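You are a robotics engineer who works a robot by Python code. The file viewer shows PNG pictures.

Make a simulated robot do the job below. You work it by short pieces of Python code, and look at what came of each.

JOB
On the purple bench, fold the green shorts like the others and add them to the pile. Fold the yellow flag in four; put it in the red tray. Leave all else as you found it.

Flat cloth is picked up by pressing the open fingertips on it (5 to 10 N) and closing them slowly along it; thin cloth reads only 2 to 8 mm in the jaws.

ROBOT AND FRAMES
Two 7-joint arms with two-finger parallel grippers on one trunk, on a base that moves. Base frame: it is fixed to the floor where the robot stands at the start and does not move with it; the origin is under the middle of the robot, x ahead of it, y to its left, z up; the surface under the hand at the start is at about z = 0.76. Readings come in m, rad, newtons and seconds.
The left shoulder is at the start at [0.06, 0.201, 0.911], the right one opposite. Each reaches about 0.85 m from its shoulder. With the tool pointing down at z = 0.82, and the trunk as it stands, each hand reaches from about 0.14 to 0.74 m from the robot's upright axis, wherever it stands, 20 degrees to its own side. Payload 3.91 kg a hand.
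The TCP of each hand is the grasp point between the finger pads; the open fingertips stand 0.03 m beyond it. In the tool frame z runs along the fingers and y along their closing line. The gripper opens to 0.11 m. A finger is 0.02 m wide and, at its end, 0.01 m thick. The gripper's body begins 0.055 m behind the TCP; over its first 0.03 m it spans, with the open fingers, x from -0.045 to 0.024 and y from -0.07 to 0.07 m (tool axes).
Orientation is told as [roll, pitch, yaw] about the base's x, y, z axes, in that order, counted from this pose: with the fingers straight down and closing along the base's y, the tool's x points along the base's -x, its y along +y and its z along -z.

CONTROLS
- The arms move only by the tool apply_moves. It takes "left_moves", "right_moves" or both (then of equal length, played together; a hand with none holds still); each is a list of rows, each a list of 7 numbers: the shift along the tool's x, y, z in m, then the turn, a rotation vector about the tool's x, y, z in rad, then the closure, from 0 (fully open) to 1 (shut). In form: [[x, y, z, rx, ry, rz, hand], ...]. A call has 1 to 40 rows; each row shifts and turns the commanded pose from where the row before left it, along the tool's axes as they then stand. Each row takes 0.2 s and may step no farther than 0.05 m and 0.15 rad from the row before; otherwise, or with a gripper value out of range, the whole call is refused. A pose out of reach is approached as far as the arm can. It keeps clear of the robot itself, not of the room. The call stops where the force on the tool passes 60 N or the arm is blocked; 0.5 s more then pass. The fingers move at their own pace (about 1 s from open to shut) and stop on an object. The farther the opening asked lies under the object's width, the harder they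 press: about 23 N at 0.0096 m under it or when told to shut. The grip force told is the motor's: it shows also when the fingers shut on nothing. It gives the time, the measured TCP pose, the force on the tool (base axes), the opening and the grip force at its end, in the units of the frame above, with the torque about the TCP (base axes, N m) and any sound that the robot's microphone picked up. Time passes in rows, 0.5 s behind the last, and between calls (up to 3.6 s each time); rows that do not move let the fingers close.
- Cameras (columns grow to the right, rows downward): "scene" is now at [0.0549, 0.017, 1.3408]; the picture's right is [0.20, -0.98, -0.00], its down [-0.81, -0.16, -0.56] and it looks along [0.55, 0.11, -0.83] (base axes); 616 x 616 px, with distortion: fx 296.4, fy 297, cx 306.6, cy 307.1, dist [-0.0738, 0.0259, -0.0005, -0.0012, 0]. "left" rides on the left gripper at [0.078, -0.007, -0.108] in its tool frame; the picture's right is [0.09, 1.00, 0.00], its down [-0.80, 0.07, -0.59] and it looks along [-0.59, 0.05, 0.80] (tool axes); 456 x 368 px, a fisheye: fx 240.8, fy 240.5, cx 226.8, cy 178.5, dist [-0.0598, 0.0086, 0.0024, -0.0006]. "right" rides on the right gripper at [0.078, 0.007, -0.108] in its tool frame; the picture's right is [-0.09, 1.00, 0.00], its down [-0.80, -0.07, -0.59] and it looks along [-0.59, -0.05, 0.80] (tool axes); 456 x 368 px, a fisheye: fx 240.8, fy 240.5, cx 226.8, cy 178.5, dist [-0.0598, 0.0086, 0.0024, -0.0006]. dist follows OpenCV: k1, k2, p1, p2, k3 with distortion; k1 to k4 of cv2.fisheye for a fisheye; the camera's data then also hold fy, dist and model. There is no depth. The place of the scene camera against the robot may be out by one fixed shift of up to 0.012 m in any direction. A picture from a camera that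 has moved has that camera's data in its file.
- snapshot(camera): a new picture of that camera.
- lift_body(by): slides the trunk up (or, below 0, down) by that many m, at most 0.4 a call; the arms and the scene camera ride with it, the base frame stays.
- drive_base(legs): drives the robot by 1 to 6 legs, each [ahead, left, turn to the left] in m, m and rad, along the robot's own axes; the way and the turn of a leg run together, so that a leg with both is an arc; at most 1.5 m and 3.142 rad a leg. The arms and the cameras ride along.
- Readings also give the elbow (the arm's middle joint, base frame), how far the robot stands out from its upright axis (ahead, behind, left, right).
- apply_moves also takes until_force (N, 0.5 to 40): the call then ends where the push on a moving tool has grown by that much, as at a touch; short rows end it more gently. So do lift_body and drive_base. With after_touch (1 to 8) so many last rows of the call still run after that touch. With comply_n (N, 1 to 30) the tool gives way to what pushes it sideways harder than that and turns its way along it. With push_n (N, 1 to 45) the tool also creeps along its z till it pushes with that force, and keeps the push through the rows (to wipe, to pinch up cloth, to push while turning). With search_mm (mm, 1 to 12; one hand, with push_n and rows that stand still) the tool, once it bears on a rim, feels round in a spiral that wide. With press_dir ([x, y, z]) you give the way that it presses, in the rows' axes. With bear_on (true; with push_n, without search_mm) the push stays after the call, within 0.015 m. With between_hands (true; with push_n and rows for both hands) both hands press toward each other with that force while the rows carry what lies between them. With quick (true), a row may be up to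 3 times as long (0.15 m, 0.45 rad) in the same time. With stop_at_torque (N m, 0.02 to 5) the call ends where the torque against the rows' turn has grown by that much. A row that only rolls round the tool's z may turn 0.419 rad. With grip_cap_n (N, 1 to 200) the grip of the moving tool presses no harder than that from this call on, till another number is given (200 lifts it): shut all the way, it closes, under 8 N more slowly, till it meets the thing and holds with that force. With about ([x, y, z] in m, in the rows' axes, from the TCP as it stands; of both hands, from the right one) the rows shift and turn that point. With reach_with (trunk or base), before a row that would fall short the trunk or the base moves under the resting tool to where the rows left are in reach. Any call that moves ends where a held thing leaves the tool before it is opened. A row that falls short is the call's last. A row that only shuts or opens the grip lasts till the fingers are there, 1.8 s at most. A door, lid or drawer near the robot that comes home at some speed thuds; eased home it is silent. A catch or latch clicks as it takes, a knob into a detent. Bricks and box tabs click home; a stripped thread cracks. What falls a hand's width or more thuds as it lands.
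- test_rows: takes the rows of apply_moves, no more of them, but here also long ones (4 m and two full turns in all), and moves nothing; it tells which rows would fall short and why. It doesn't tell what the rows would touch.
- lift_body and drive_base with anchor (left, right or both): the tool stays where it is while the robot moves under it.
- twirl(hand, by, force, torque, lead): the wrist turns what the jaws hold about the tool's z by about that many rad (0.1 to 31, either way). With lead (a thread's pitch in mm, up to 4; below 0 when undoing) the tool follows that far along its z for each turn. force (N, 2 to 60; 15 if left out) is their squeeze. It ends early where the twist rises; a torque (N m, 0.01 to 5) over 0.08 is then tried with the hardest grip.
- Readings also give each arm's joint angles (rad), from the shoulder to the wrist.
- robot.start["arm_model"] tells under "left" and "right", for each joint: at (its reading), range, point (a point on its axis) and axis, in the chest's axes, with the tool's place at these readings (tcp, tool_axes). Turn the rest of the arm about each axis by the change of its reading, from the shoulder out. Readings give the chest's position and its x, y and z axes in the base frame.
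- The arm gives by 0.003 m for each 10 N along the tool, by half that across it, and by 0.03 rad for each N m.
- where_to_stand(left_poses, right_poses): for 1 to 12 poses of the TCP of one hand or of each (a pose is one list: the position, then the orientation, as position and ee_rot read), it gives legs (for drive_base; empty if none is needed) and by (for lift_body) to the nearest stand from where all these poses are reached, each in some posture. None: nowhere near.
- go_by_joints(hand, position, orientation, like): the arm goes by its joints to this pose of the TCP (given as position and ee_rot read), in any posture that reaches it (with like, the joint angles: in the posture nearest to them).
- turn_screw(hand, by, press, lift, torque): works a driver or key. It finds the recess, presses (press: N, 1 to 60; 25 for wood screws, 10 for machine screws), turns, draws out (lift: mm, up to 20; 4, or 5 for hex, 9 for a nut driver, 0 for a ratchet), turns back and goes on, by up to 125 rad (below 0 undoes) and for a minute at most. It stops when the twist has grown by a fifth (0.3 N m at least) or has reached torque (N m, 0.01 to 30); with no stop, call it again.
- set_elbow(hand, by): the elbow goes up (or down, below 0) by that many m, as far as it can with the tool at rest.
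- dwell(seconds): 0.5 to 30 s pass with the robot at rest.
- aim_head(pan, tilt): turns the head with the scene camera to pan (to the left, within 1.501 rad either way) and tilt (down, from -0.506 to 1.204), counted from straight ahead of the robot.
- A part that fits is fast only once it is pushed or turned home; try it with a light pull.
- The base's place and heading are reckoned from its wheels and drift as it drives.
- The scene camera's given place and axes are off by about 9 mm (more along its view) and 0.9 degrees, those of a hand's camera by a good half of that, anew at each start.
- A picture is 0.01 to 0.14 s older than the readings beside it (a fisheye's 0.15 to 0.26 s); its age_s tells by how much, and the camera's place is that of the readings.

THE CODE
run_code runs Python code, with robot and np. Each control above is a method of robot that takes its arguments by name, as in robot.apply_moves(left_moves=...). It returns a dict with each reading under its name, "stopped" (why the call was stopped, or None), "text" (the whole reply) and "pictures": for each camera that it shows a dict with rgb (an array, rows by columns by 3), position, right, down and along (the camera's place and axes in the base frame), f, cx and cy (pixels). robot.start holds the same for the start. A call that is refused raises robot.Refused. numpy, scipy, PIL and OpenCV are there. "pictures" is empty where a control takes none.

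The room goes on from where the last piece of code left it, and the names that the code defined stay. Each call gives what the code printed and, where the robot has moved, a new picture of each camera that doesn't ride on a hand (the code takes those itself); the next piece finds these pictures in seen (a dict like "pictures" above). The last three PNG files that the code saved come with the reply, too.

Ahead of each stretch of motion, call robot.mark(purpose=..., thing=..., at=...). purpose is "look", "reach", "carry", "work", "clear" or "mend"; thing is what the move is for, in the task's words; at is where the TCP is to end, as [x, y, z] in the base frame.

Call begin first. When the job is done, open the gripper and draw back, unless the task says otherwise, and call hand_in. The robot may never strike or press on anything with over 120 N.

Request:
begin()

```text
The code runs in /workdir/runs/start0.
time: 0.0
left_position: [0.4004, 0.1949, 0.9216]
left_ee_rot: [-0.002, 0.0, 0.0]
left_contact_force: [0.0, 0.0, 0.0]
left_ft_torque: [0.0, 0.0, 0.0]
left_grip_width: 0.11
left_grasp_force: 0.0
left_joint angles: [-0.218, 0.194, 0.016, 1.808, -0.361, 1.244, 0.37]
left_elbow: [0.123, 0.302, 1.227]
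right_position: [0.361, -0.108, 0.9139]
right_ee_rot: [0.0, 0.002, -0.002]
right_contact_force: [0.0, 0.0, 0.0]
right_ft_torque: [0.0, 0.0, 0.0]
right_grip_width: 0.11
right_grasp_force: 0.1
right_joint angles: [-0.363, 0.225, 0.145, 1.906, -0.361, 1.211, 0.67]
right_elbow: [0.131, -0.289, 1.229]
trunk travel left (down, up): [-0.355, 0.235]
robot x, y, heading: [-0.0018, 0.0001, -0.002]
stands out: [0.45, 0.29, 0.37, 0.36]
chest position: [0.0012, 0.0002, 0.9106]
chest axes: [[1.0, 0.0, -0.0014], [0.0, 1.0, -0.0002], [0.0014, 0.0002, 1.0]]
head pan, tilt: [0.199, 0.979]
at 0 s; pictures: scene
```

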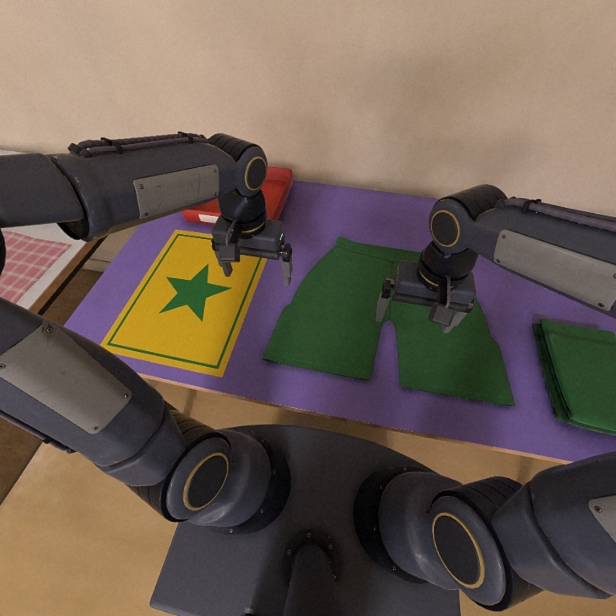

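```python
import numpy as np, cv2, json
from PIL import Image
print(robot.start.keys())
for k,v in robot.start.items():
    if k not in ('pictures','text'): print(k, v)
P={}
for c in ['scene','left','right']:
    r=robot.snapshot(camera=c)
    p=r['pictures'][c]; P[c]=p
    print(c,{k:v for k,v in p.items() if k!='rgb'})
    im=Image.fromarray(p['rgb']); im=im.resize((im.width*2,im.height*2),Image.LANCZOS); im.save(f'{c}.png')
```

```text
dict_keys(['stopped', 'text', 'time', 'left_position', 'left_ee_rot', 'left_contact_force', 'left_ft_torque', 'left_grip_width', 'left_grasp_force', 'left_joint angles', 'left_elbow', 'right_position', 'right_ee_rot', 'right_contact_force', 'right_ft_torque', 'right_grip_width', 'right_grasp_force', 'right_joint angles', 'right_elbow', 'trunk travel left (down, up)', 'robot x, y, heading', 'stands out', 'chest position', 'chest axes', 'head pan, tilt', 'pictures', 'arm_model'])
stopped None
time 0.0
left_position [0.4004, 0.1949, 0.9216]
left_ee_rot [-0.002, 0.0, 0.0]
left_contact_force [0.0, 0.0, 0.0]
left_ft_torque [0.0, 0.0, 0.0]
left_grip_width 0.11
left_grasp_force 0.0
left_joint angles [-0.218, 0.194, 0.016, 1.808, -0.361, 1.244, 0.37]
left_elbow [0.123, 0.302, 1.227]
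right_position [0.361, -0.108, 0.9139]
right_ee_rot [0.0, 0.002, -0.002]
right_contact_force [0.0, 0.0, 0.0]
right_ft_torque [0.0, 0.0, 0.0]
right_grip_width 0.11
right_grasp_force 0.1
right_joint angles [-0.363, 0.225, 0.145, 1.906, -0.361, 1.211, 0.67]
right_elbow [0.131, -0.289, 1.229]
trunk travel left (down, up) [-0.355, 0.235]
robot x, y, heading [-0.0018, 0.0001, -0.002]
stands out [0.45, 0.29, 0.37, 0.36]
chest position [0.0012, 0.0002, 0.9106]
chest axes [[1.0, 0.0, -0.0014], [0.0, 1.0, -0.0002], [0.0014, 0.0002, 1.0]]
head pan, tilt [0.199, 0.979]
arm_model {'left': {'at': [-0.21886, 0.19356, 0.01588, 1.80868, -0.36198, 1.24407, 0.36949], 'range': [[-2.25147, 2.25147], [-1.46608, 2.05949], [-2.56563, 2.56563], [0.03491, 2.6529], [-2.86234, 2.86234], [-2.00713, 2.00713], [-3.00197, 3.00197]], 'point': [[0.059, 0.1461, -0.1509], [0.0588, 0.2013, 0.0003], [0.0777, 0.2314, 0.0953], [0.1218, 0.3017, 0.3169], [0.21, 0.2675, 0.285], [0.3975, 0.1948, 0.2174], [0.3976, 0.1947, 0.1474]], 'axis': [[-0.0013, 0.3427, 0.9394], [0.2175, 0.917, -0.3343], [-0.1864, -0.2971, -0.9365], [0.2327, 0.9127, -0.3359], [-0.8837, 0.3427, 0.3188], [0.3615, 0.9324, -0.0002], [-0.002, 0.001, 1.0]], 'slides': [False, False, False, False, False, False, False], 'tcp': [0.3979, 0.1946, 0.0124], 'tool_axes': [[-1.0, 0.0004, -0.002], [0.0004, 1.0, -0.001], [0.002, -0.001, -1.0]]}, 'right': {'at': [-0.3632, 0.22567, 0.14416, 1.90607, -0.36041, 1.21126, 0.6709], 'range': [[-2.25147, 2.25147], [-1.46608, 2.05949], [-2.56563, 2.56563], [0.03491, 2.6529], [-2.86234, 2.86234], [-2.00713, 2.00713], [-3.00197, 3.00197]], 'point': [[0.059, -0.1463, -0.1509], [0.0588, -0.2016, 0.0003], [0.0798, -0.2279, 0.0959], [0.129, -0.2893, 0.319], [0.2024, -0.2314, 0.284], [0.3583, -0.1083, 0.2095], [0.3583, -0.1083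, 0.1395]], 'axis': [[0.0013, 0.3431, -0.9393], [-0.3558, 0.878, 0.3202], [0.2079, -0.2597, 0.9431], [-0.483, 0.8112, 0.3298], [0.7348, 0.5803, -0.3512], [-0.6199, 0.7847, -0.0005], [0.0008, 0.0, -1.0]], 'slides': [False, False, False, False, False, False, False], 'tcp': [0.3585, -0.1083, 0.0045], 'tool_axes': [[-1.0, 0.0023, -0.0008], [0.0023, 1.0, 0.0], [0.0008, 0.0, -1.0]]}}
scene {'position': array([0.0549, 0.017 , 1.3408]), 'right': array([ 1.976e-01, -9.803e-01, -1.000e-04]), 'down': array([-0.8142, -0.164 , -0.5569]), 'along': array([ 0.5459,  0.1101, -0.8306]), 'f': 296.4, 'cx': 306.6, 'cy': 307.1, 'fy': 297.0, 'dist': array([-0.0738,  0.0259, -0.0005, -0.0012,  0.    ]), 'model': 'radial', 'age_s': 0.023}
left {'position': array([0.3235, 0.1886, 1.0299]), 'right': array([-0.088 ,  0.9962, -0.0017]), 'down': array([0.8014, 0.0717, 0.5938]), 'along': array([ 0.5916,  0.0509, -0.8046]), 'f': 240.8, 'cx': 226.8, 'cy': 178.5, 'fy': 240.5, 'dist': array([-0.0598,  0.0086,  0.0024, -0.0006]), 'model': 'fisheye', 'age_s': 0.164}
right {'position': array([ 0.2833, -0.1006,  1.0226]), 'right': array([ 8.96e-02,  9.96e-01, -6.00e-04]), 'down': array([ 0.802 , -0.0718,  0.5931]), 'along': array([ 0.5906, -0.0537, -0.8051]), 'f': 240.8, 'cx': 226.8, 'cy': 178.5, 'fy': 240.5, 'dist': array([-0.0598,  0.0086,  0.0024, -0.0006]), 'model': 'fisheye', 'age_s': 0.218}
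at 0 s; pictures: scene.png, left.png, right.png
```

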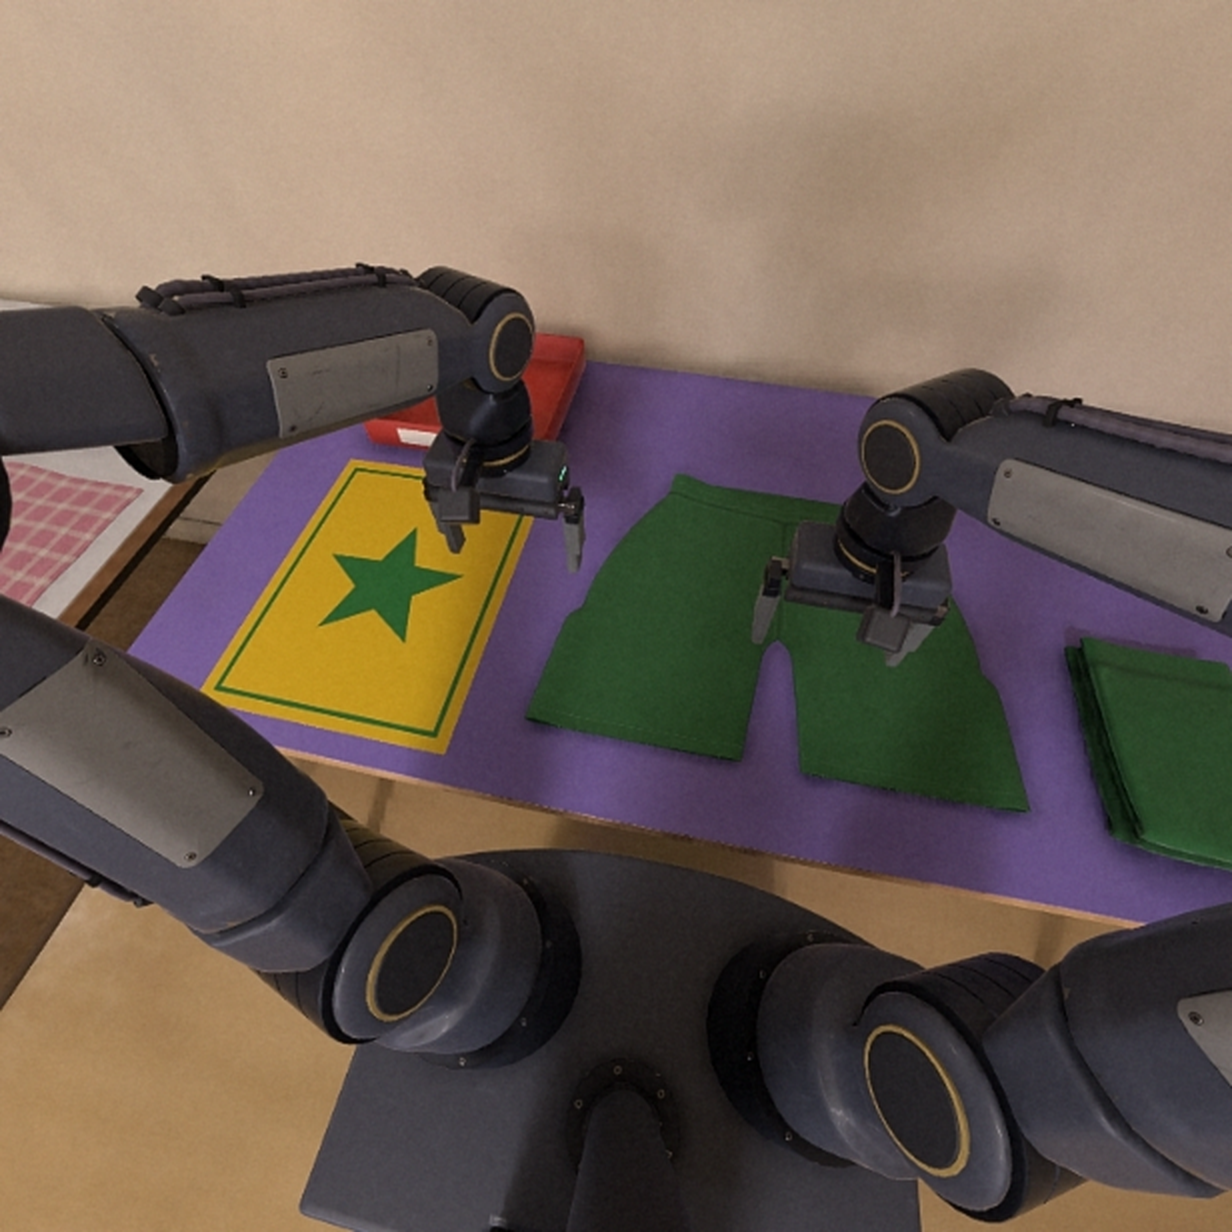

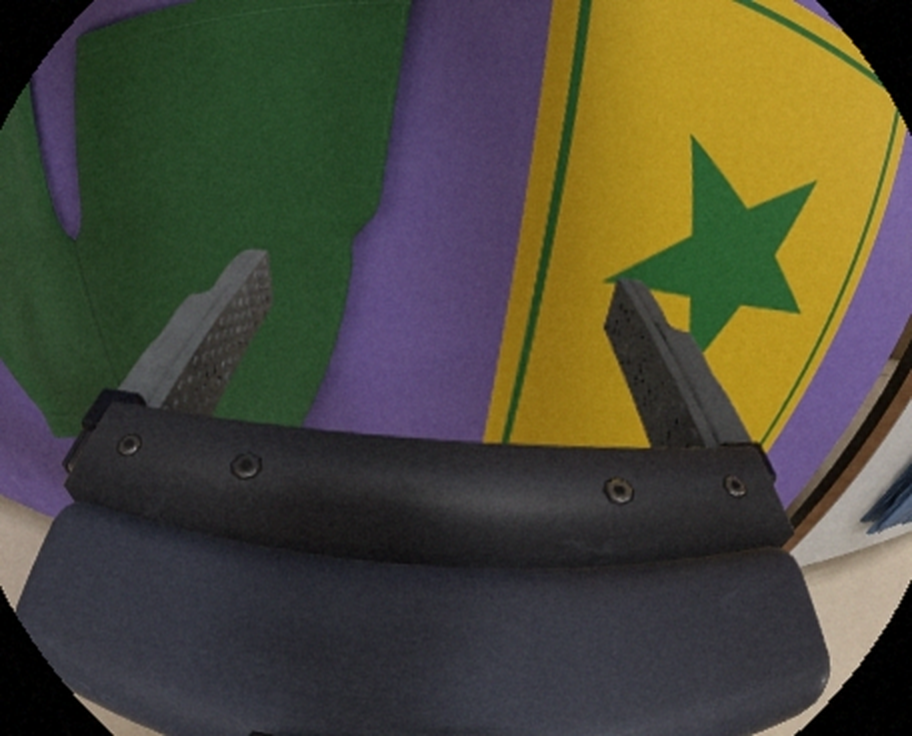

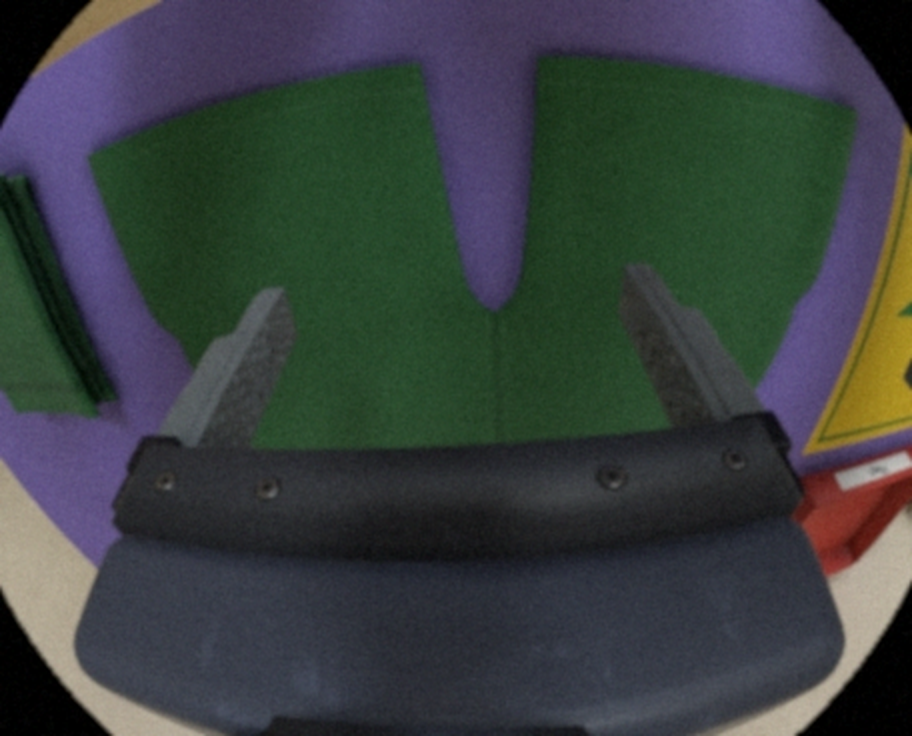

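```python
from scipy.spatial.transform import Rotation as Rot
def KD(p):
    return np.array([[p['f'],0,p['cx']],[0,p.get('fy',p['f']),p['cy']],[0,0,1.]]), np.array(p['dist'],float)
def RM(p): return np.stack([p['right'],p['down'],p['along']],1).astype(float)
def ray(p,uv):
    K,D=KD(p); uv=np.array(uv,float).reshape(-1,1,2)
    if p['model']=='fisheye': n=cv2.fisheye.undistortPoints(uv,K,D.reshape(4,1))
    else: n=cv2.undistortPointsIter(uv,K,D,None,None,(cv2.TERM_CRITERIA_COUNT|cv2.TERM_CRITERIA_EPS,50,1e-9)) if hasattr(cv2,'undistortPointsIter') else cv2.undistortPoints(uv,K,D)
    n=n.reshape(-1,2); d=np.c_[n,np.ones(len(n))]@RM(p).T
    return d/np.linalg.norm(d,axis=1,keepdims=True)
def hit(p,uv,z=0.76):
    d=ray(p,uv); o=np.array(p['position'])
    return o+d*((z-o[2])/d[:,2:3])
def proj(p,X):
    X=np.array(X,float).reshape(-1,3); c=(X-np.array(p['position']))@RM(p)
    K,D=KD(p)
    if p['model']=='fisheye':
        r=np.hypot(c[:,0],c[:,1])+1e-12; th=np.arctan2(r,c[:,2])
        td=th*(1+D[0]*th**2+D[1]*th**4+D[2]*th**6+D[3]*th**8)
        x=c[:,0]/r*td; y=c[:,1]/r*td
        bad=th>1.35
    else:
        zz=np.maximum(c[:,2],1e-6); a=c[:,0]/zz; b=c[:,1]/zz; r2=a*a+b*b
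        k=1+D[0]*r2+D[1]*r2**2+D[4]*r2**3
        x=a*k+2*D[2]*a*b+D[3]*(r2+2*a*a); y=b*k+D[2]*(r2+2*b*b)+2*D[3]*a*b
        bad=(c[:,2]<0.02)|(r2>4)
    uv=np.c_[K[0,0]*x+K[0,2],K[1,1]*y+K[1,2]]; uv[bad]=-1000
    return uv
def ortho(p,xr=(0.15,0.85),yr=(-0.75,0.7),z=0.76,res=0.001,grid=0.05,name=None,gain=1.0):
    xs=np.arange(xr[1],xr[0],-res); ys=np.arange(yr[1],yr[0],-res)
    X,Y=np.meshgrid(xs,ys,indexing='ij')
    uv=proj(p,np.c_[X.ravel(),Y.ravel(),np.full(X.size,z)]).astype(np.float32)
    im=cv2.remap(p['rgb'],uv[:,0].reshape(X.shape),uv[:,1].reshape(X.shape),cv2.INTER_CUBIC)
    im=np.clip(im.astype(float)*gain,0,255).astype(np.uint8)
    if grid:
        ov=im.copy()
        for x in np.arange(np.ceil(xr[0]/grid)*grid,xr[1],grid):
            r=int(round((xr[1]-x)/res)); cv2.line(ov,(0,r),(im.shape[1],r),(255,255,255),1)
        for y in np.arange(np.ceil(yr[0]/grid)*grid,yr[1],grid):
            c=int(round((yr[1]-y)/res)); cv2.line(ov,(c,0),(c,im.shape[0]),(255,255,255),1)
        im=cv2.addWeighted(im,0.8,ov,0.2,0)
        for x in np.arange(np.ceil(xr[0]/grid)*grid,xr[1],grid):
            r=int(round((xr[1]-x)/res)); cv2.putText(im,f'{x:.2f}',(0,r-2),0,0.4,(255,255,255),1,cv2.LINE_AA)
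        for y in np.arange(np.ceil(yr[0]/grid)*grid,yr[1],grid):
            c=int(round((yr[1]-y)/res)); cv2.putText(im,f'{y:.2f}',(c+1,12),0,0.36,(255,255,255),1,cv2.LINE_AA)
    if name: Image.fromarray(im).save(name)
    return im
def save(p,name,s=2,box=None,gain=1.0):
    a=np.clip(p['rgb'].astype(float)*gain,0,255).astype(np.uint8)
    im=Image.fromarray(a)
    if box: im=im.crop(box)
    im.resize((int(im.width*s),int(im.height*s)),Image.LANCZOS).save(name)
def snap(c): return robot.snapshot(camera=c)['pictures'][c]
S0=P['scene']; L0=P['left']; R0=P['right']
ortho(S0,name='o0.png')
robot.mark(purpose='look',thing='pile of folded shorts',at=[0.361,-0.108,0.914])
r=robot.aim_head(pan=-0.75,tilt=0.95)
print(r['text'])
S1=snap('scene'); save(S1,'s1.png')
ortho(S1,name='o1.png',yr=(-0.95,0.4))
```

```text
time: 1.6
left_position: [0.4004, 0.1948, 0.9219]
left_ee_rot: [-0.002, 0.002, 0.0]
left_contact_force: [-0.2, -0.1, 0.1]
left_ft_torque: [0.01, -0.02, 0.0]
left_grip_width: 0.11
left_grasp_force: 0.0
left_joint angles: [-0.218, 0.194, 0.016, 1.808, -0.361, 1.246, 0.368]
left_elbow: [0.123, 0.302, 1.227]
right_position: [0.3609, -0.108, 0.9143]
right_ee_rot: [0.0, 0.003, -0.002]
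right_contact_force: [-0.2, -0.1, -0.1]
right_ft_torque: [0.01, -0.03, 0.0]
right_grip_width: 0.11
right_grasp_force: 0.0
right_joint angles: [-0.363, 0.225, 0.145, 1.904, -0.36, 1.213, 0.67]
right_elbow: [0.131, -0.289, 1.23]
trunk travel left (down, up): [-0.355, 0.235]
robot x, y, heading: [-0.0018, 0.0001, -0.002]
stands out: [0.45, 0.29, 0.37, 0.36]
chest position: [0.0012, 0.0001, 0.9106]
chest axes: [[1.0, 0.0, -0.0014], [0.0, 1.0, -0.0001], [0.0014, 0.0001, 1.0]]
head pan, tilt: [-0.747, 0.949]
at 2 s; pictures: scene, o0.png, s1.png, o1.png
```

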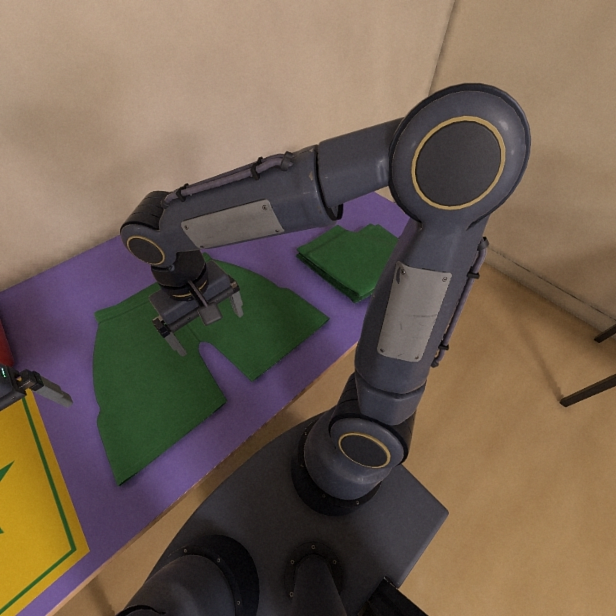

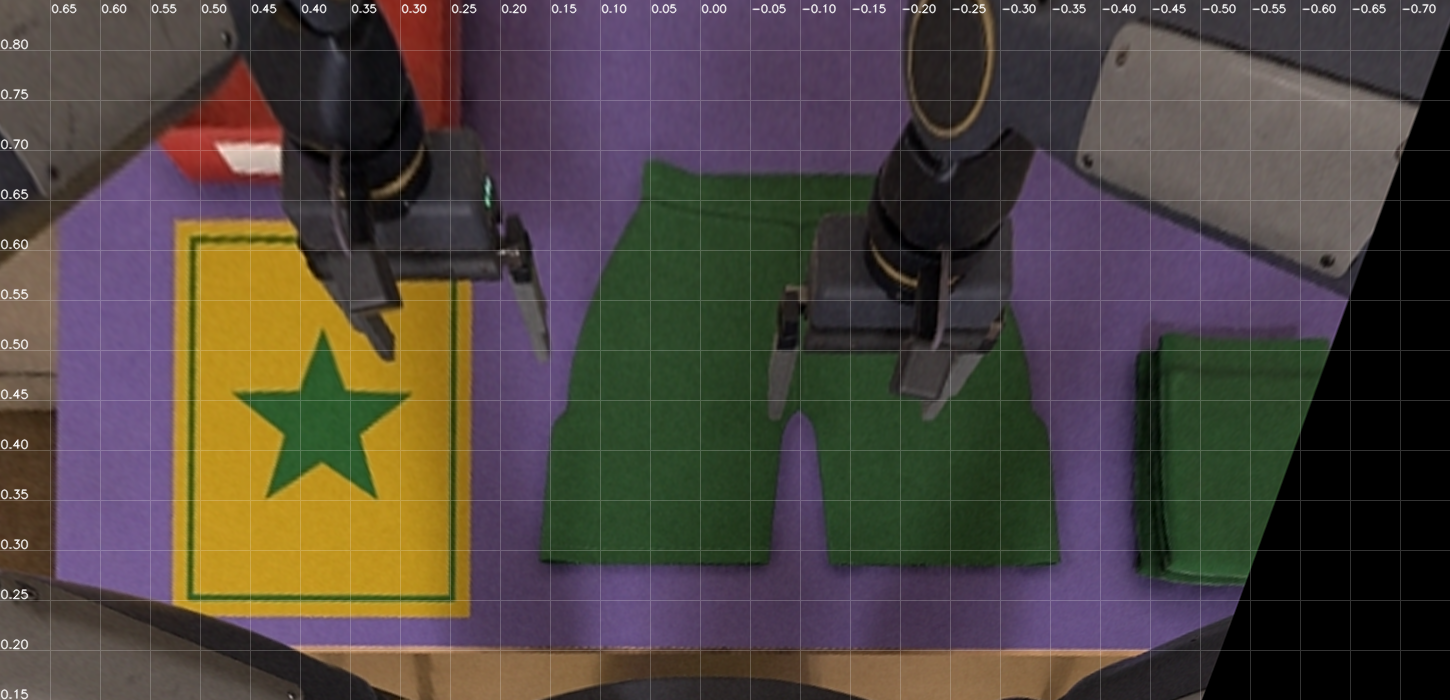

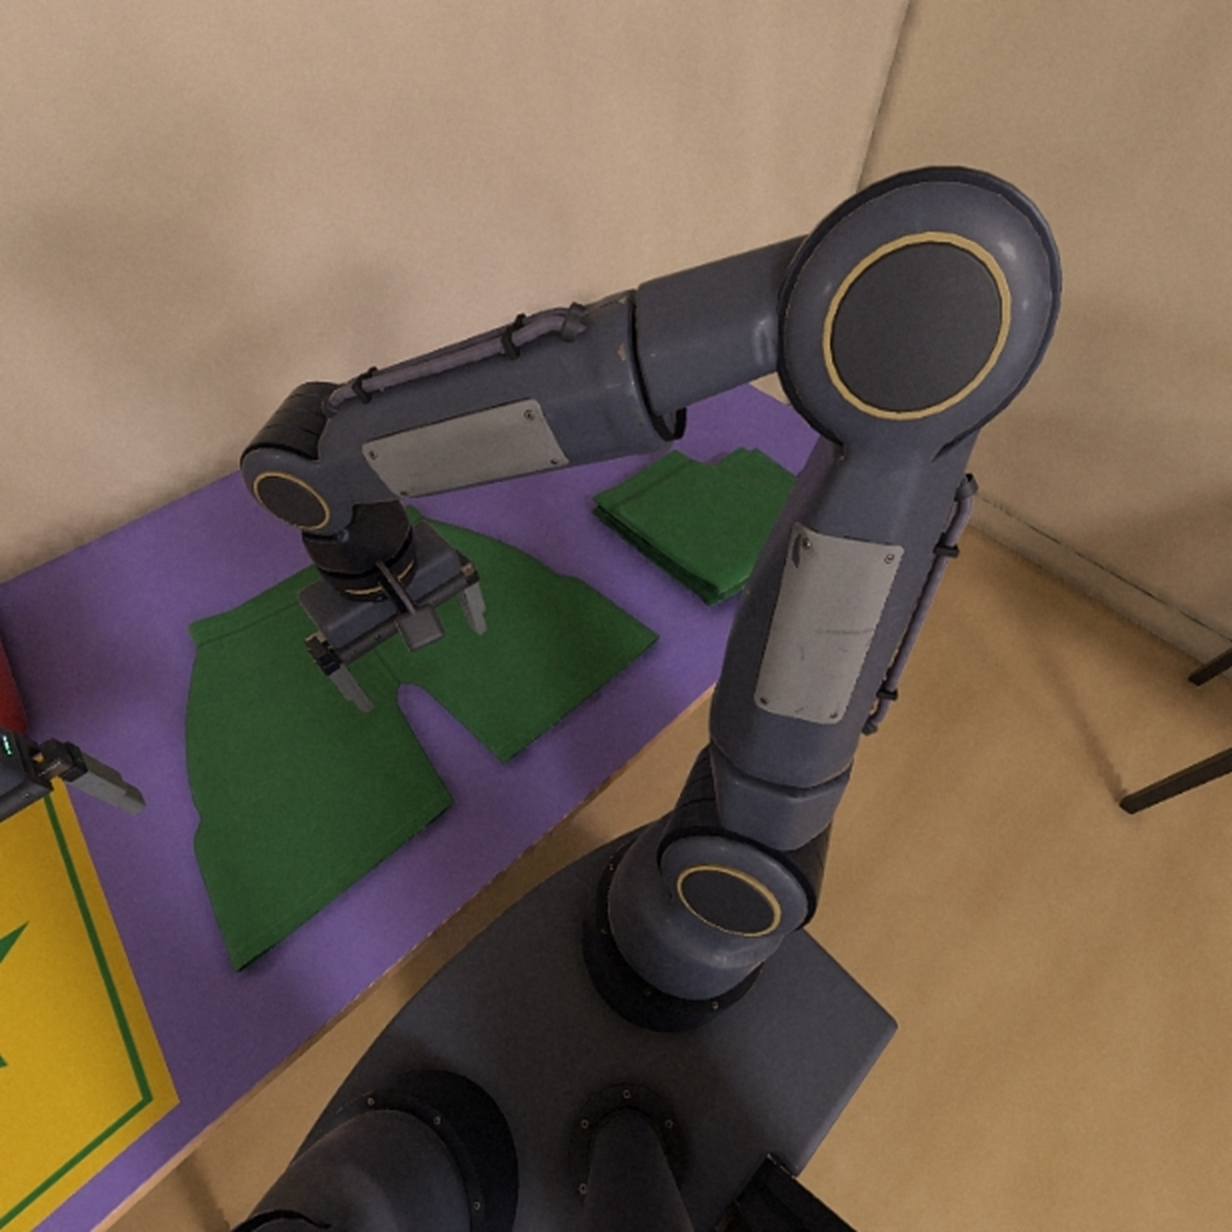

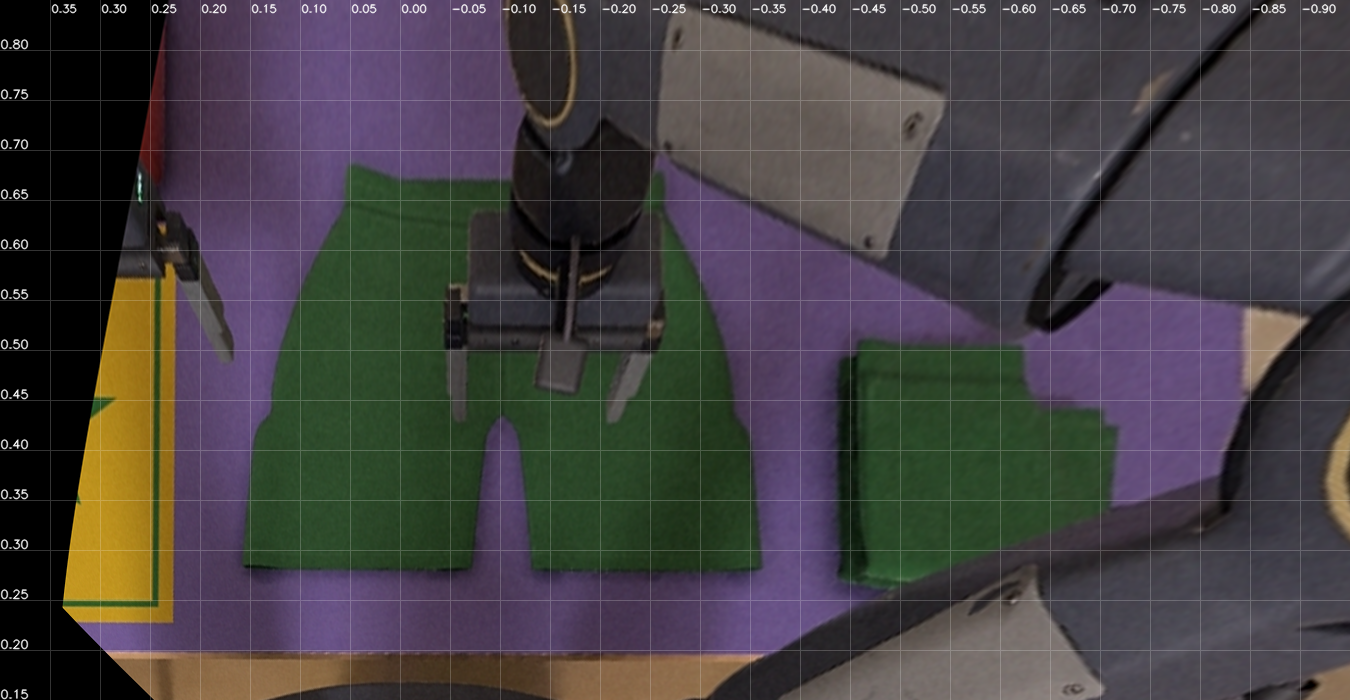

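```python
def avg(c,n=6):
    ps=[snap(c) for _ in range(n)]
    p=dict(ps[-1]); p['rgb']=np.mean([q['rgb'].astype(np.float32) for q in ps],0)
    return p
S1a=avg('scene',4)
def enh(a,g=1.0,gam=0.7):
    return (np.clip(a.astype(np.float32)*g/255,0,1)**gam*255).astype(np.uint8)
def save2(p,name,s,box,g=1.6,gam=0.9):
    im=Image.fromarray(enh(p['rgb'],g,gam)).crop(box); im.resize((int(im.width*s),int(im.height*s)),Image.BICUBIC).save(name)
save2(S1a,'a.png',8,(285,205,415,315),g=2)
save2(S0,'b.png',8,(516,305,616,445),g=2)
Ra=avg('right',4)
save2(Ra,'c.png',6,(0,60,130,230),g=2)
```

```text
at 2 s; pictures: a.png, b.png, c.png
```

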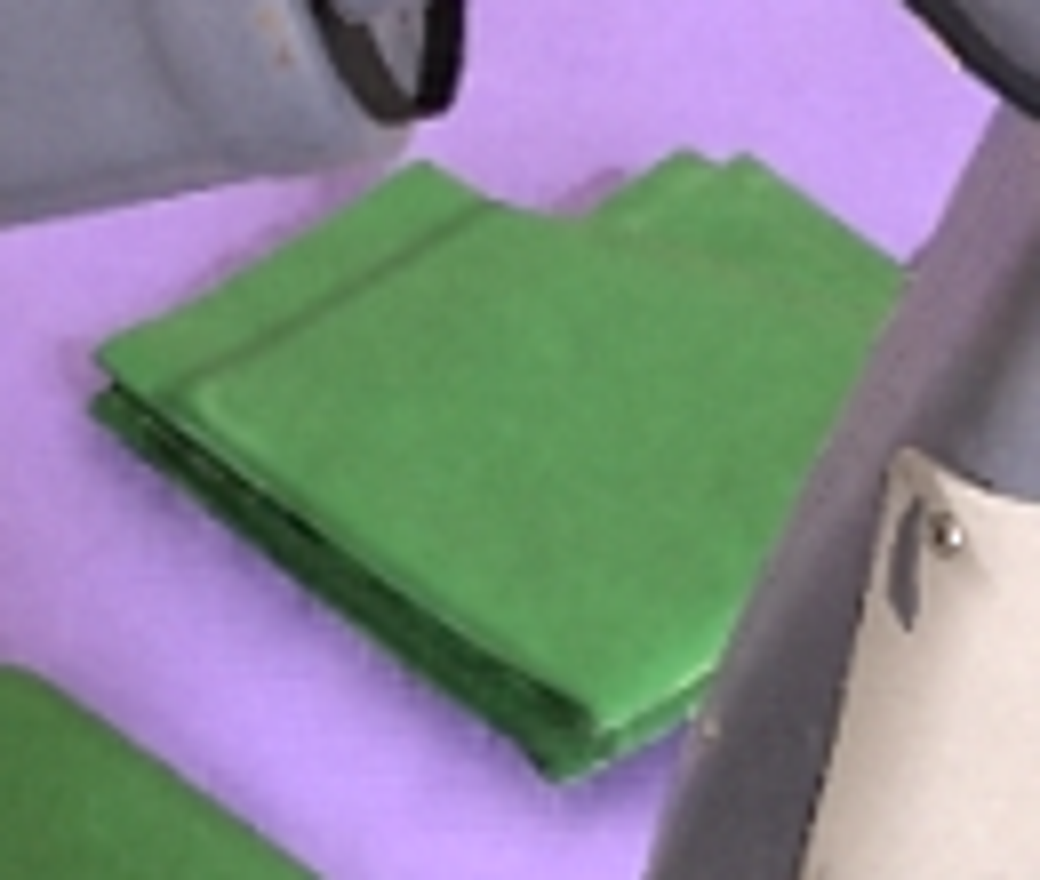

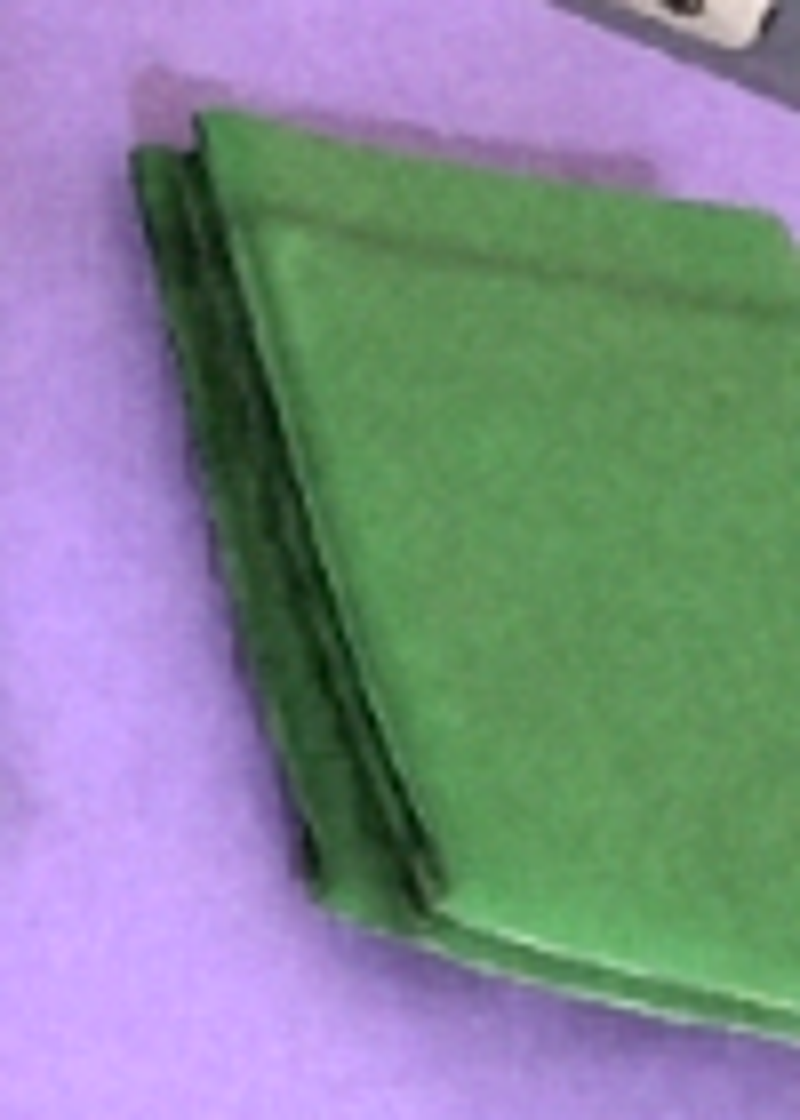

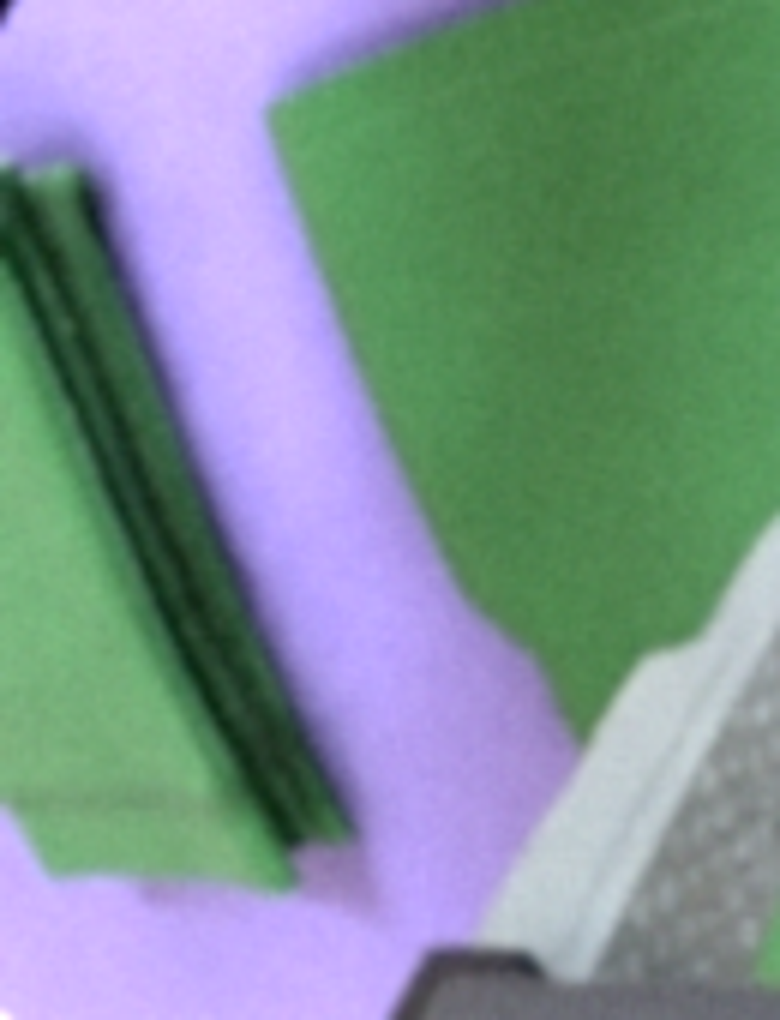

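```python
La=avg('left',4)
ortho(La,name='a.png',xr=(0.15,0.85),yr=(-0.3,0.7),gain=1.3)
ortho(Ra,name='b.png',xr=(0.15,0.85),yr=(-0.7,0.5),gain=1.3)
ortho(S1a,name='c.png',xr=(0.2,0.6),yr=(-0.8,-0.35),z=0.79,res=0.0005,gain=1.8)
print(S1a['position'],S0['position'])
```

```text
[ 0.0357 -0.0591  1.3434] [0.0549 0.017  1.3408]
at 2 s; pictures: a.png, b.png, c.png
```

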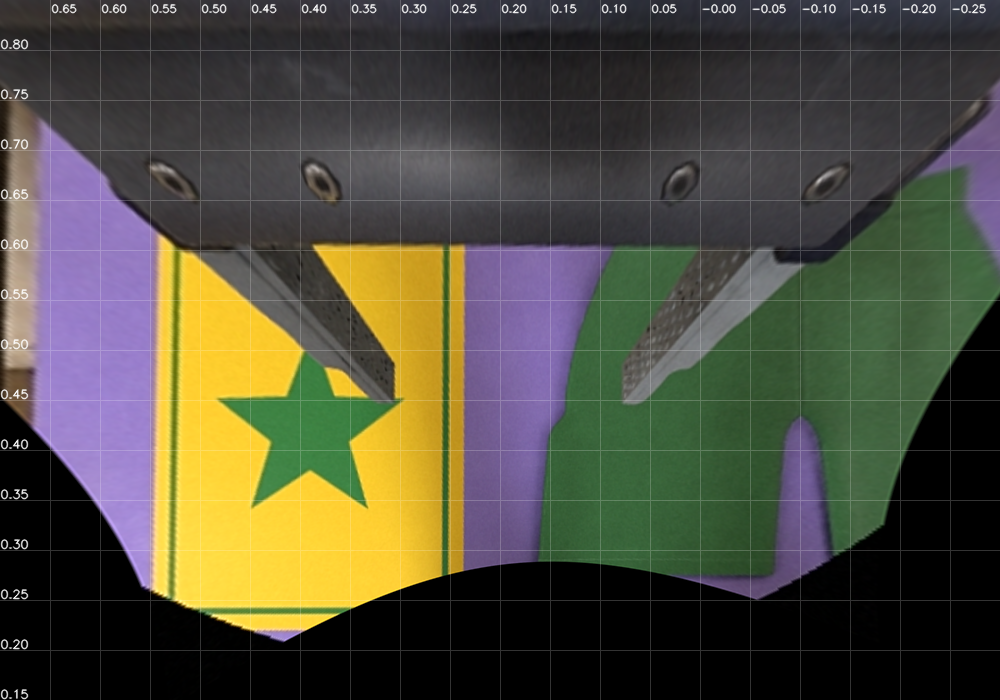

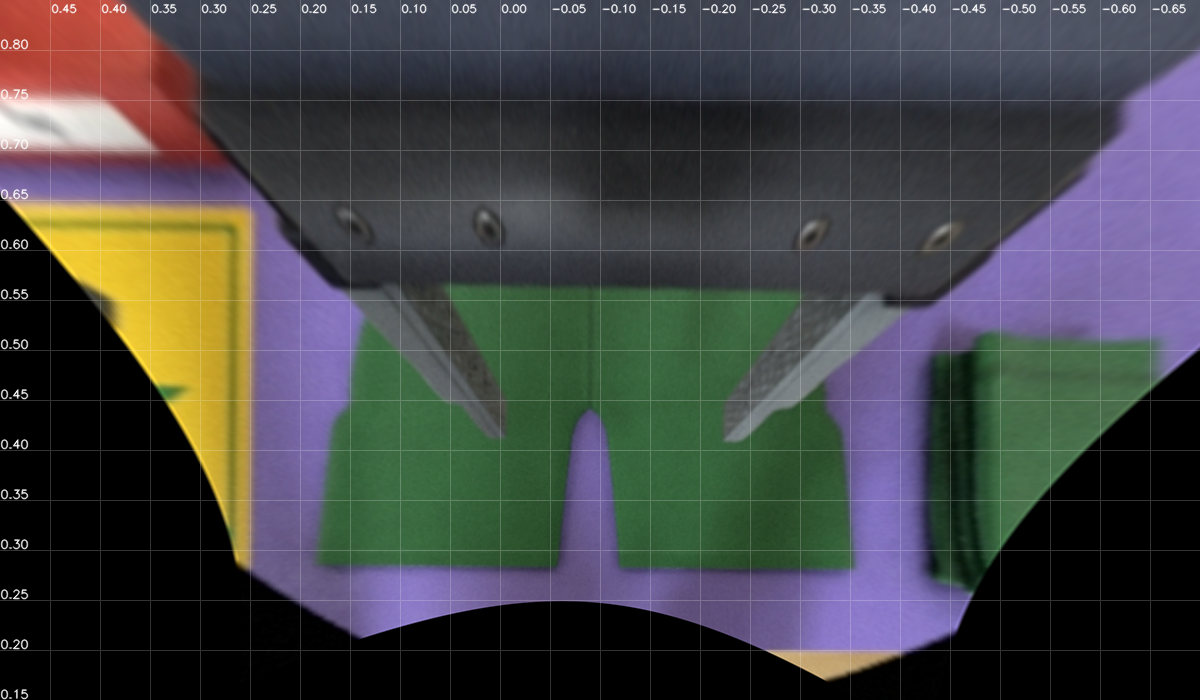

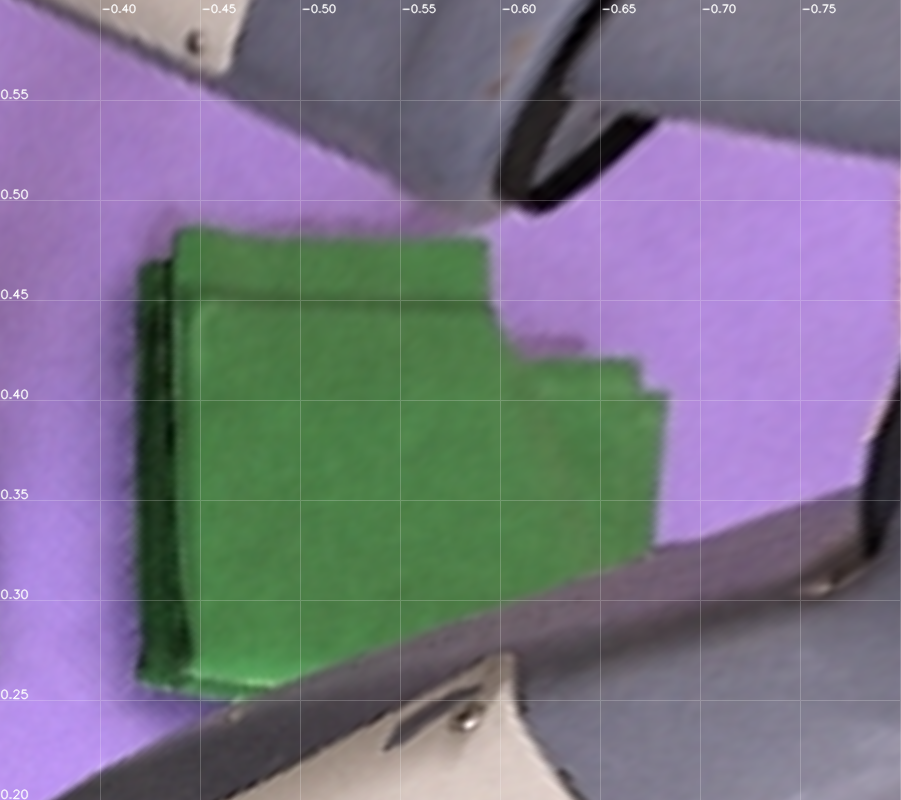

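```python
R0m=np.diag([-1.,1,-1])
def Rrpy(rpy): return Rot.from_euler('xyz',rpy).as_matrix()@R0m
def rpyR(R): return Rot.from_matrix(R@R0m.T).as_euler('xyz')
ST=r
def cur(h,st=None):
    st=st or ST
    return np.array(st[h+'_position'],float),Rrpy(st[h+'_ee_rot'])
def clo(w): return float(np.clip(1-w/0.11,0,1))
def torows(p,R,poses):
    rows=[]
    for q,Q,c in poses:
        q=np.array(q,float)
        d=R.T@(q-p); w=Rot.from_matrix(R.T@Q).as_rotvec()
        rows.append([*map(float,d),*map(float,w),float(c)]); p,R=q,Q
    return rows
def fold_path(x,y0,yc,h,z0,n=10):
    s=np.linspace(0,np.pi,n+1)
    return [np.array([x,yc+(y0-yc)*np.cos(t),z0+h*np.sin(t)]) for t in s]
def vtest(by,lift,near='left',hn=0.14,hf=0.09,tn=(0,0),tf=(0,0),pf=0.0,xn=0.31,xf=0.655):
    off=np.array([0,by,lift])
    N=fold_path(xn,0.11,-0.1,hn,0.80); F=fold_path(xf,0.01,-0.1,hf,0.80)
    n=len(N)
    Np=[(p-off,Rrpy([tn[0]+(tn[1]-tn[0])*i/(n-1),0,0]),1) for i,p in enumerate(N)]
    Fp=[(p-off,Rrpy([tf[0]+(tf[1]-tf[0])*i/(n-1),pf,0]),1) for i,p in enumerate(F)]
    far='right' if near=='left' else 'left'
    kw={near+'_moves':torows(*cur(near),Np),far+'_moves':torows(*cur(far),Fp)}
    return robot.test_rows(**kw)
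t=vtest(0,0); print(t)
t=vtest(0,0.2); print(t['text'])
t=vtest(-0.1,0.2); print(t['text'])
t=vtest(-0.15,0.2,near='right'); print(t['text'])
```

```text
{'stopped': None, 'text': 'left hand would fall short: row 6, 7, 8, 9, 10, 11 (row 6: the arm would meet the other arm; short by 0.024 m and 0.0 rad; another posture of the arm reaches the last pose; with reach_with the robot looks for a place from which the rows are in reach)', 'left hand would fall short': 'row 6, 7, 8, 9, 10, 11 (row 6: the arm would meet the other arm; short by 0.024 m and 0.0 rad; another posture of the arm reaches the last pose; with reach_with the robot looks for a place from which the rows are in reach)', 'pictures': {}}
left hand would fall short: row 7, 8, 9, 10, 11 (row 7: the arm would meet the other arm; short by 0.029 m and 0.0 rad; the last pose is in reach with the trunk moved by 0.05 m; with reach_with the robot looks for a place from which the rows are in reach)
right hand would fall short: row 11 (row 11: the arm would meet the other arm; short by 0.02 m and 0.0 rad; another posture of the arm reaches the last pose; with reach_with the robot looks for a place from which the rows are in reach)
left hand would fall short: row 9, 10, 11 (row 9: the arm would meet the other arm; short by 0.04 m and 0.0 rad; the last pose is in reach with the trunk moved by -0.05 m; with reach_with the robot looks for a place from which the rows are in reach)
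right hand would fall short: row 1, 2, 3, 4 (row 1: joint 4 at its end (1 is at the shoulder); short by 0.034 m and 0.0 rad; another posture of the arm reaches the last pose; with reach_with the robot looks for a place from which the rows are in reach)
left hand would fall short: row 6, 11 (row 6: the arm would meet the other arm; short by 0.01 m and 0.0 rad; the last pose is in reach with the trunk moved by -0.05 m; with reach_with the robot looks for a place from which the rows are in reach)
right hand would fall short: row 4, 5, 6 (row 4: the arm would meet the other arm; short by 0.047 m and 0.0 rad; another posture of the arm reaches the last pose; with reach_with the robot looks for a place from which the rows are in reach)
at 2 s; pictures: scene
```

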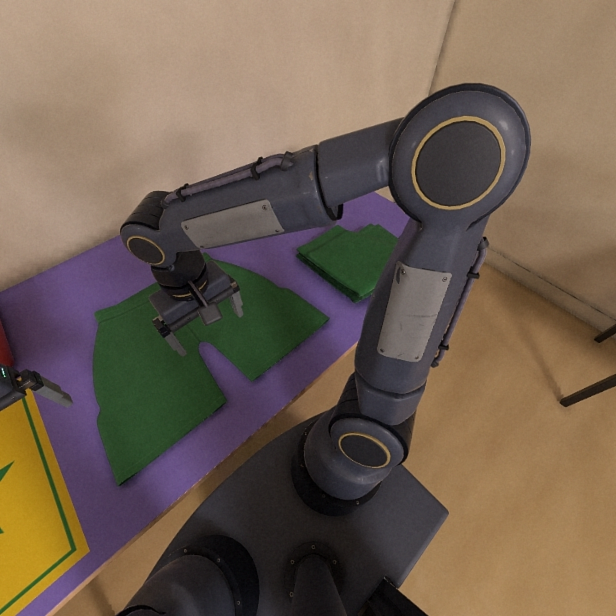

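```python
import re,time,itertools
def short(t):
    out={}
    for h in ('left','right'):
        s=t.get(h+' hand would fall short')
        if s:
            m=re.match(r'row ([\d, ]+) \(row \d+: (.*?); short by ([\d.]+)',s)
            out[h[0]]=(m.group(1),m.group(2)[:28],m.group(3)) if m else s[:80]
    return out
t0=time.time()
for near,by,lift,tn,tf,pf in [
 ('left',0,0.2,(0,-0.5),(0,0.6),-0.3),
 ('left',-0.05,0.2,(0,-0.5),(0,0.6),-0.4),
 ('left',-0.1,0.2,(0,-0.5),(0,0.6),-0.4),
 ('left',-0.1,0.1,(0,-0.5),(0,0.6),-0.4),
 ('left',-0.15,0.2,(0,-0.5),(0.2,0.6),-0.5),
 ('left',-0.1,0.2,(0,0),(0,0.6),-0.4),
 ('left',-0.15,0.2,(0,0),(0.2,0.6),-0.5),
 ('left',-0.1,0.0,(0,-0.5),(0,0.6),-0.4),
 ('right',-0.1,0.2,(0,0.6),(0,0),-0.4),
 ('right',-0.05,0.2,(0.4,0.6),(-0.4,0),-0.4),
 ('right',-0.1,0.2,(0.4,0.6),(-0.4,0),-0.4),
 ('right',0,0.2,(0.4,0.6),(-0.4,-0.2),-0.5),
 ]:
    print(near,by,lift,tn,tf,pf,short(vtest(by,lift,near=near,tn=tn,tf=tf,pf=pf)))
print(time.time()-t0)
```

```text
left 0 0.2 (0, -0.5) (0, 0.6) -0.3 {}
left -0.05 0.2 (0, -0.5) (0, 0.6) -0.4 {}
left -0.1 0.2 (0, -0.5) (0, 0.6) -0.4 {}
left -0.1 0.1 (0, -0.5) (0, 0.6) -0.4 {}
left -0.15 0.2 (0, -0.5) (0.2, 0.6) -0.5 {}
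left -0.1 0.2 (0, 0) (0, 0.6) -0.4 {}
left -0.15 0.2 (0, 0) (0.2, 0.6) -0.5 {}
left -0.1 0.0 (0, -0.5) (0, 0.6) -0.4 {}
right -0.1 0.2 (0, 0.6) (0, 0) -0.4 {}
right -0.05 0.2 (0.4, 0.6) (-0.4, 0) -0.4 {}
right -0.1 0.2 (0.4, 0.6) (-0.4, 0) -0.4 {}
right 0 0.2 (0.4, 0.6) (-0.4, -0.2) -0.5 {}
1.5169751644134521
at 2 s; pictures: scene
```

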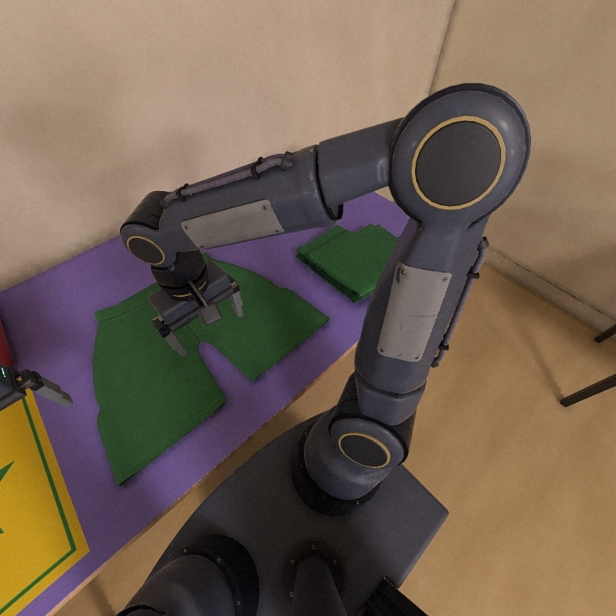

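```python
def vtest2(by,lift,near='left',hn=0.17,hf=0.11,tn=(0,0),tf=(0,0),pf=(0,0),pn=(0,0),xn=0.31,xf=0.655,yn=(0.115,-0.37),yf=(0.01,-0.27),n=16,yawn=(0,0)):
    off=np.array([0,by,lift]); Np=[];Fp=[]
    for i in range(n+1):
        s=i/n; t=s*np.pi; u=(1-np.cos(t))/2; v=min(1,s*2)
        L=lambda a,s:a[0]+(a[1]-a[0])*s
        Np.append((np.array([xn,L(yn,u),0.795+hn*np.sin(t)])-off,Rrpy([L(tn,s),L(pn,v),L(yawn,s)]),1))
        Fp.append((np.array([xf,L(yf,u),0.795+hf*np.sin(t)])-off,Rrpy([L(tf,s),L(pf,v),0]),1))
    far='right' if near=='left' else 'left'
    kw={near+'_moves':torows(*cur(near),Np),far+'_moves':torows(*cur(far),Fp)}
    return short(robot.test_rows(**kw))
for by in (0,-0.1):
  for lift in (0.1,0.2):
    for tn in ((0,0.3),(0,0),(0,-0.3)):
      for pf in ((-0.1,-0.3),(-0.2,-0.5)):
        print(by,lift,tn,pf,vtest2(by,lift,tn=tn,tf=(0,0.6),pf=pf))
```

```text
0 0.1 (0, 0.3) (-0.1, -0.3) {'l': ('10, 11, 12, 13, 14, 15, 16, 17', 'the arm would meet the other', '0.003')}
0 0.1 (0, 0.3) (-0.2, -0.5) {'l': ('11, 12, 13, 14, 15, 16, 17', 'the arm would meet the other', '0.019')}
0 0.1 (0, 0) (-0.1, -0.3) {'l': ('11, 12, 13, 14, 15, 16, 17', 'the arm would meet the other', '0.02')}
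0 0.1 (0, 0) (-0.2, -0.5) {'l': ('12, 13, 14, 15, 16, 17', 'the arm would meet the other', '0.031')}
0 0.1 (0, -0.3) (-0.1, -0.3) {'l': ('12, 13, 14, 15, 16, 17', 'the arm would meet the other', '0.028')}
0 0.1 (0, -0.3) (-0.2, -0.5) {}
0 0.2 (0, 0.3) (-0.1, -0.3) {'l': ('11, 12, 13, 14, 15, 16, 17', 'the arm would meet the other', '0.017')}
0 0.2 (0, 0.3) (-0.2, -0.5) {'l': ('12, 13, 14, 15, 16, 17', 'the arm would meet the other', '0.004')}
0 0.2 (0, 0) (-0.1, -0.3) {'l': ('13, 14, 15, 16, 17', 'the arm would meet the other', '0.033')}
0 0.2 (0, 0) (-0.2, -0.5) {}
0 0.2 (0, -0.3) (-0.1, -0.3) {}
0 0.2 (0, -0.3) (-0.2, -0.5) {}
-0.1 0.1 (0, 0.3) (-0.1, -0.3) {'l': ('13, 14, 15, 16, 17', 'the arm would meet the other', '0.04')}
-0.1 0.1 (0, 0.3) (-0.2, -0.5) {'l': ('14, 15, 16, 17', 'the arm would meet the other', '0.038')}
-0.1 0.1 (0, 0) (-0.1, -0.3) {}
-0.1 0.1 (0, 0) (-0.2, -0.5) {}
-0.1 0.1 (0, -0.3) (-0.1, -0.3) {}
-0.1 0.1 (0, -0.3) (-0.2, -0.5) {}
-0.1 0.2 (0, 0.3) (-0.1, -0.3) {'r': ('1', 'joint 4 at its end (1 is at ', '0.014')}
-0.1 0.2 (0, 0.3) (-0.2, -0.5) {}
-0.1 0.2 (0, 0) (-0.1, -0.3) {'r': ('1', 'joint 4 at its end (1 is at ', '0.014')}
-0.1 0.2 (0, 0) (-0.2, -0.5) {}
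-0.1 0.2 (0, -0.3) (-0.1, -0.3) {'r': ('1', 'joint 4 at its end (1 is at ', '0.014')}
-0.1 0.2 (0, -0.3) (-0.2, -0.5) {}
at 2 s; pictures: scene
```

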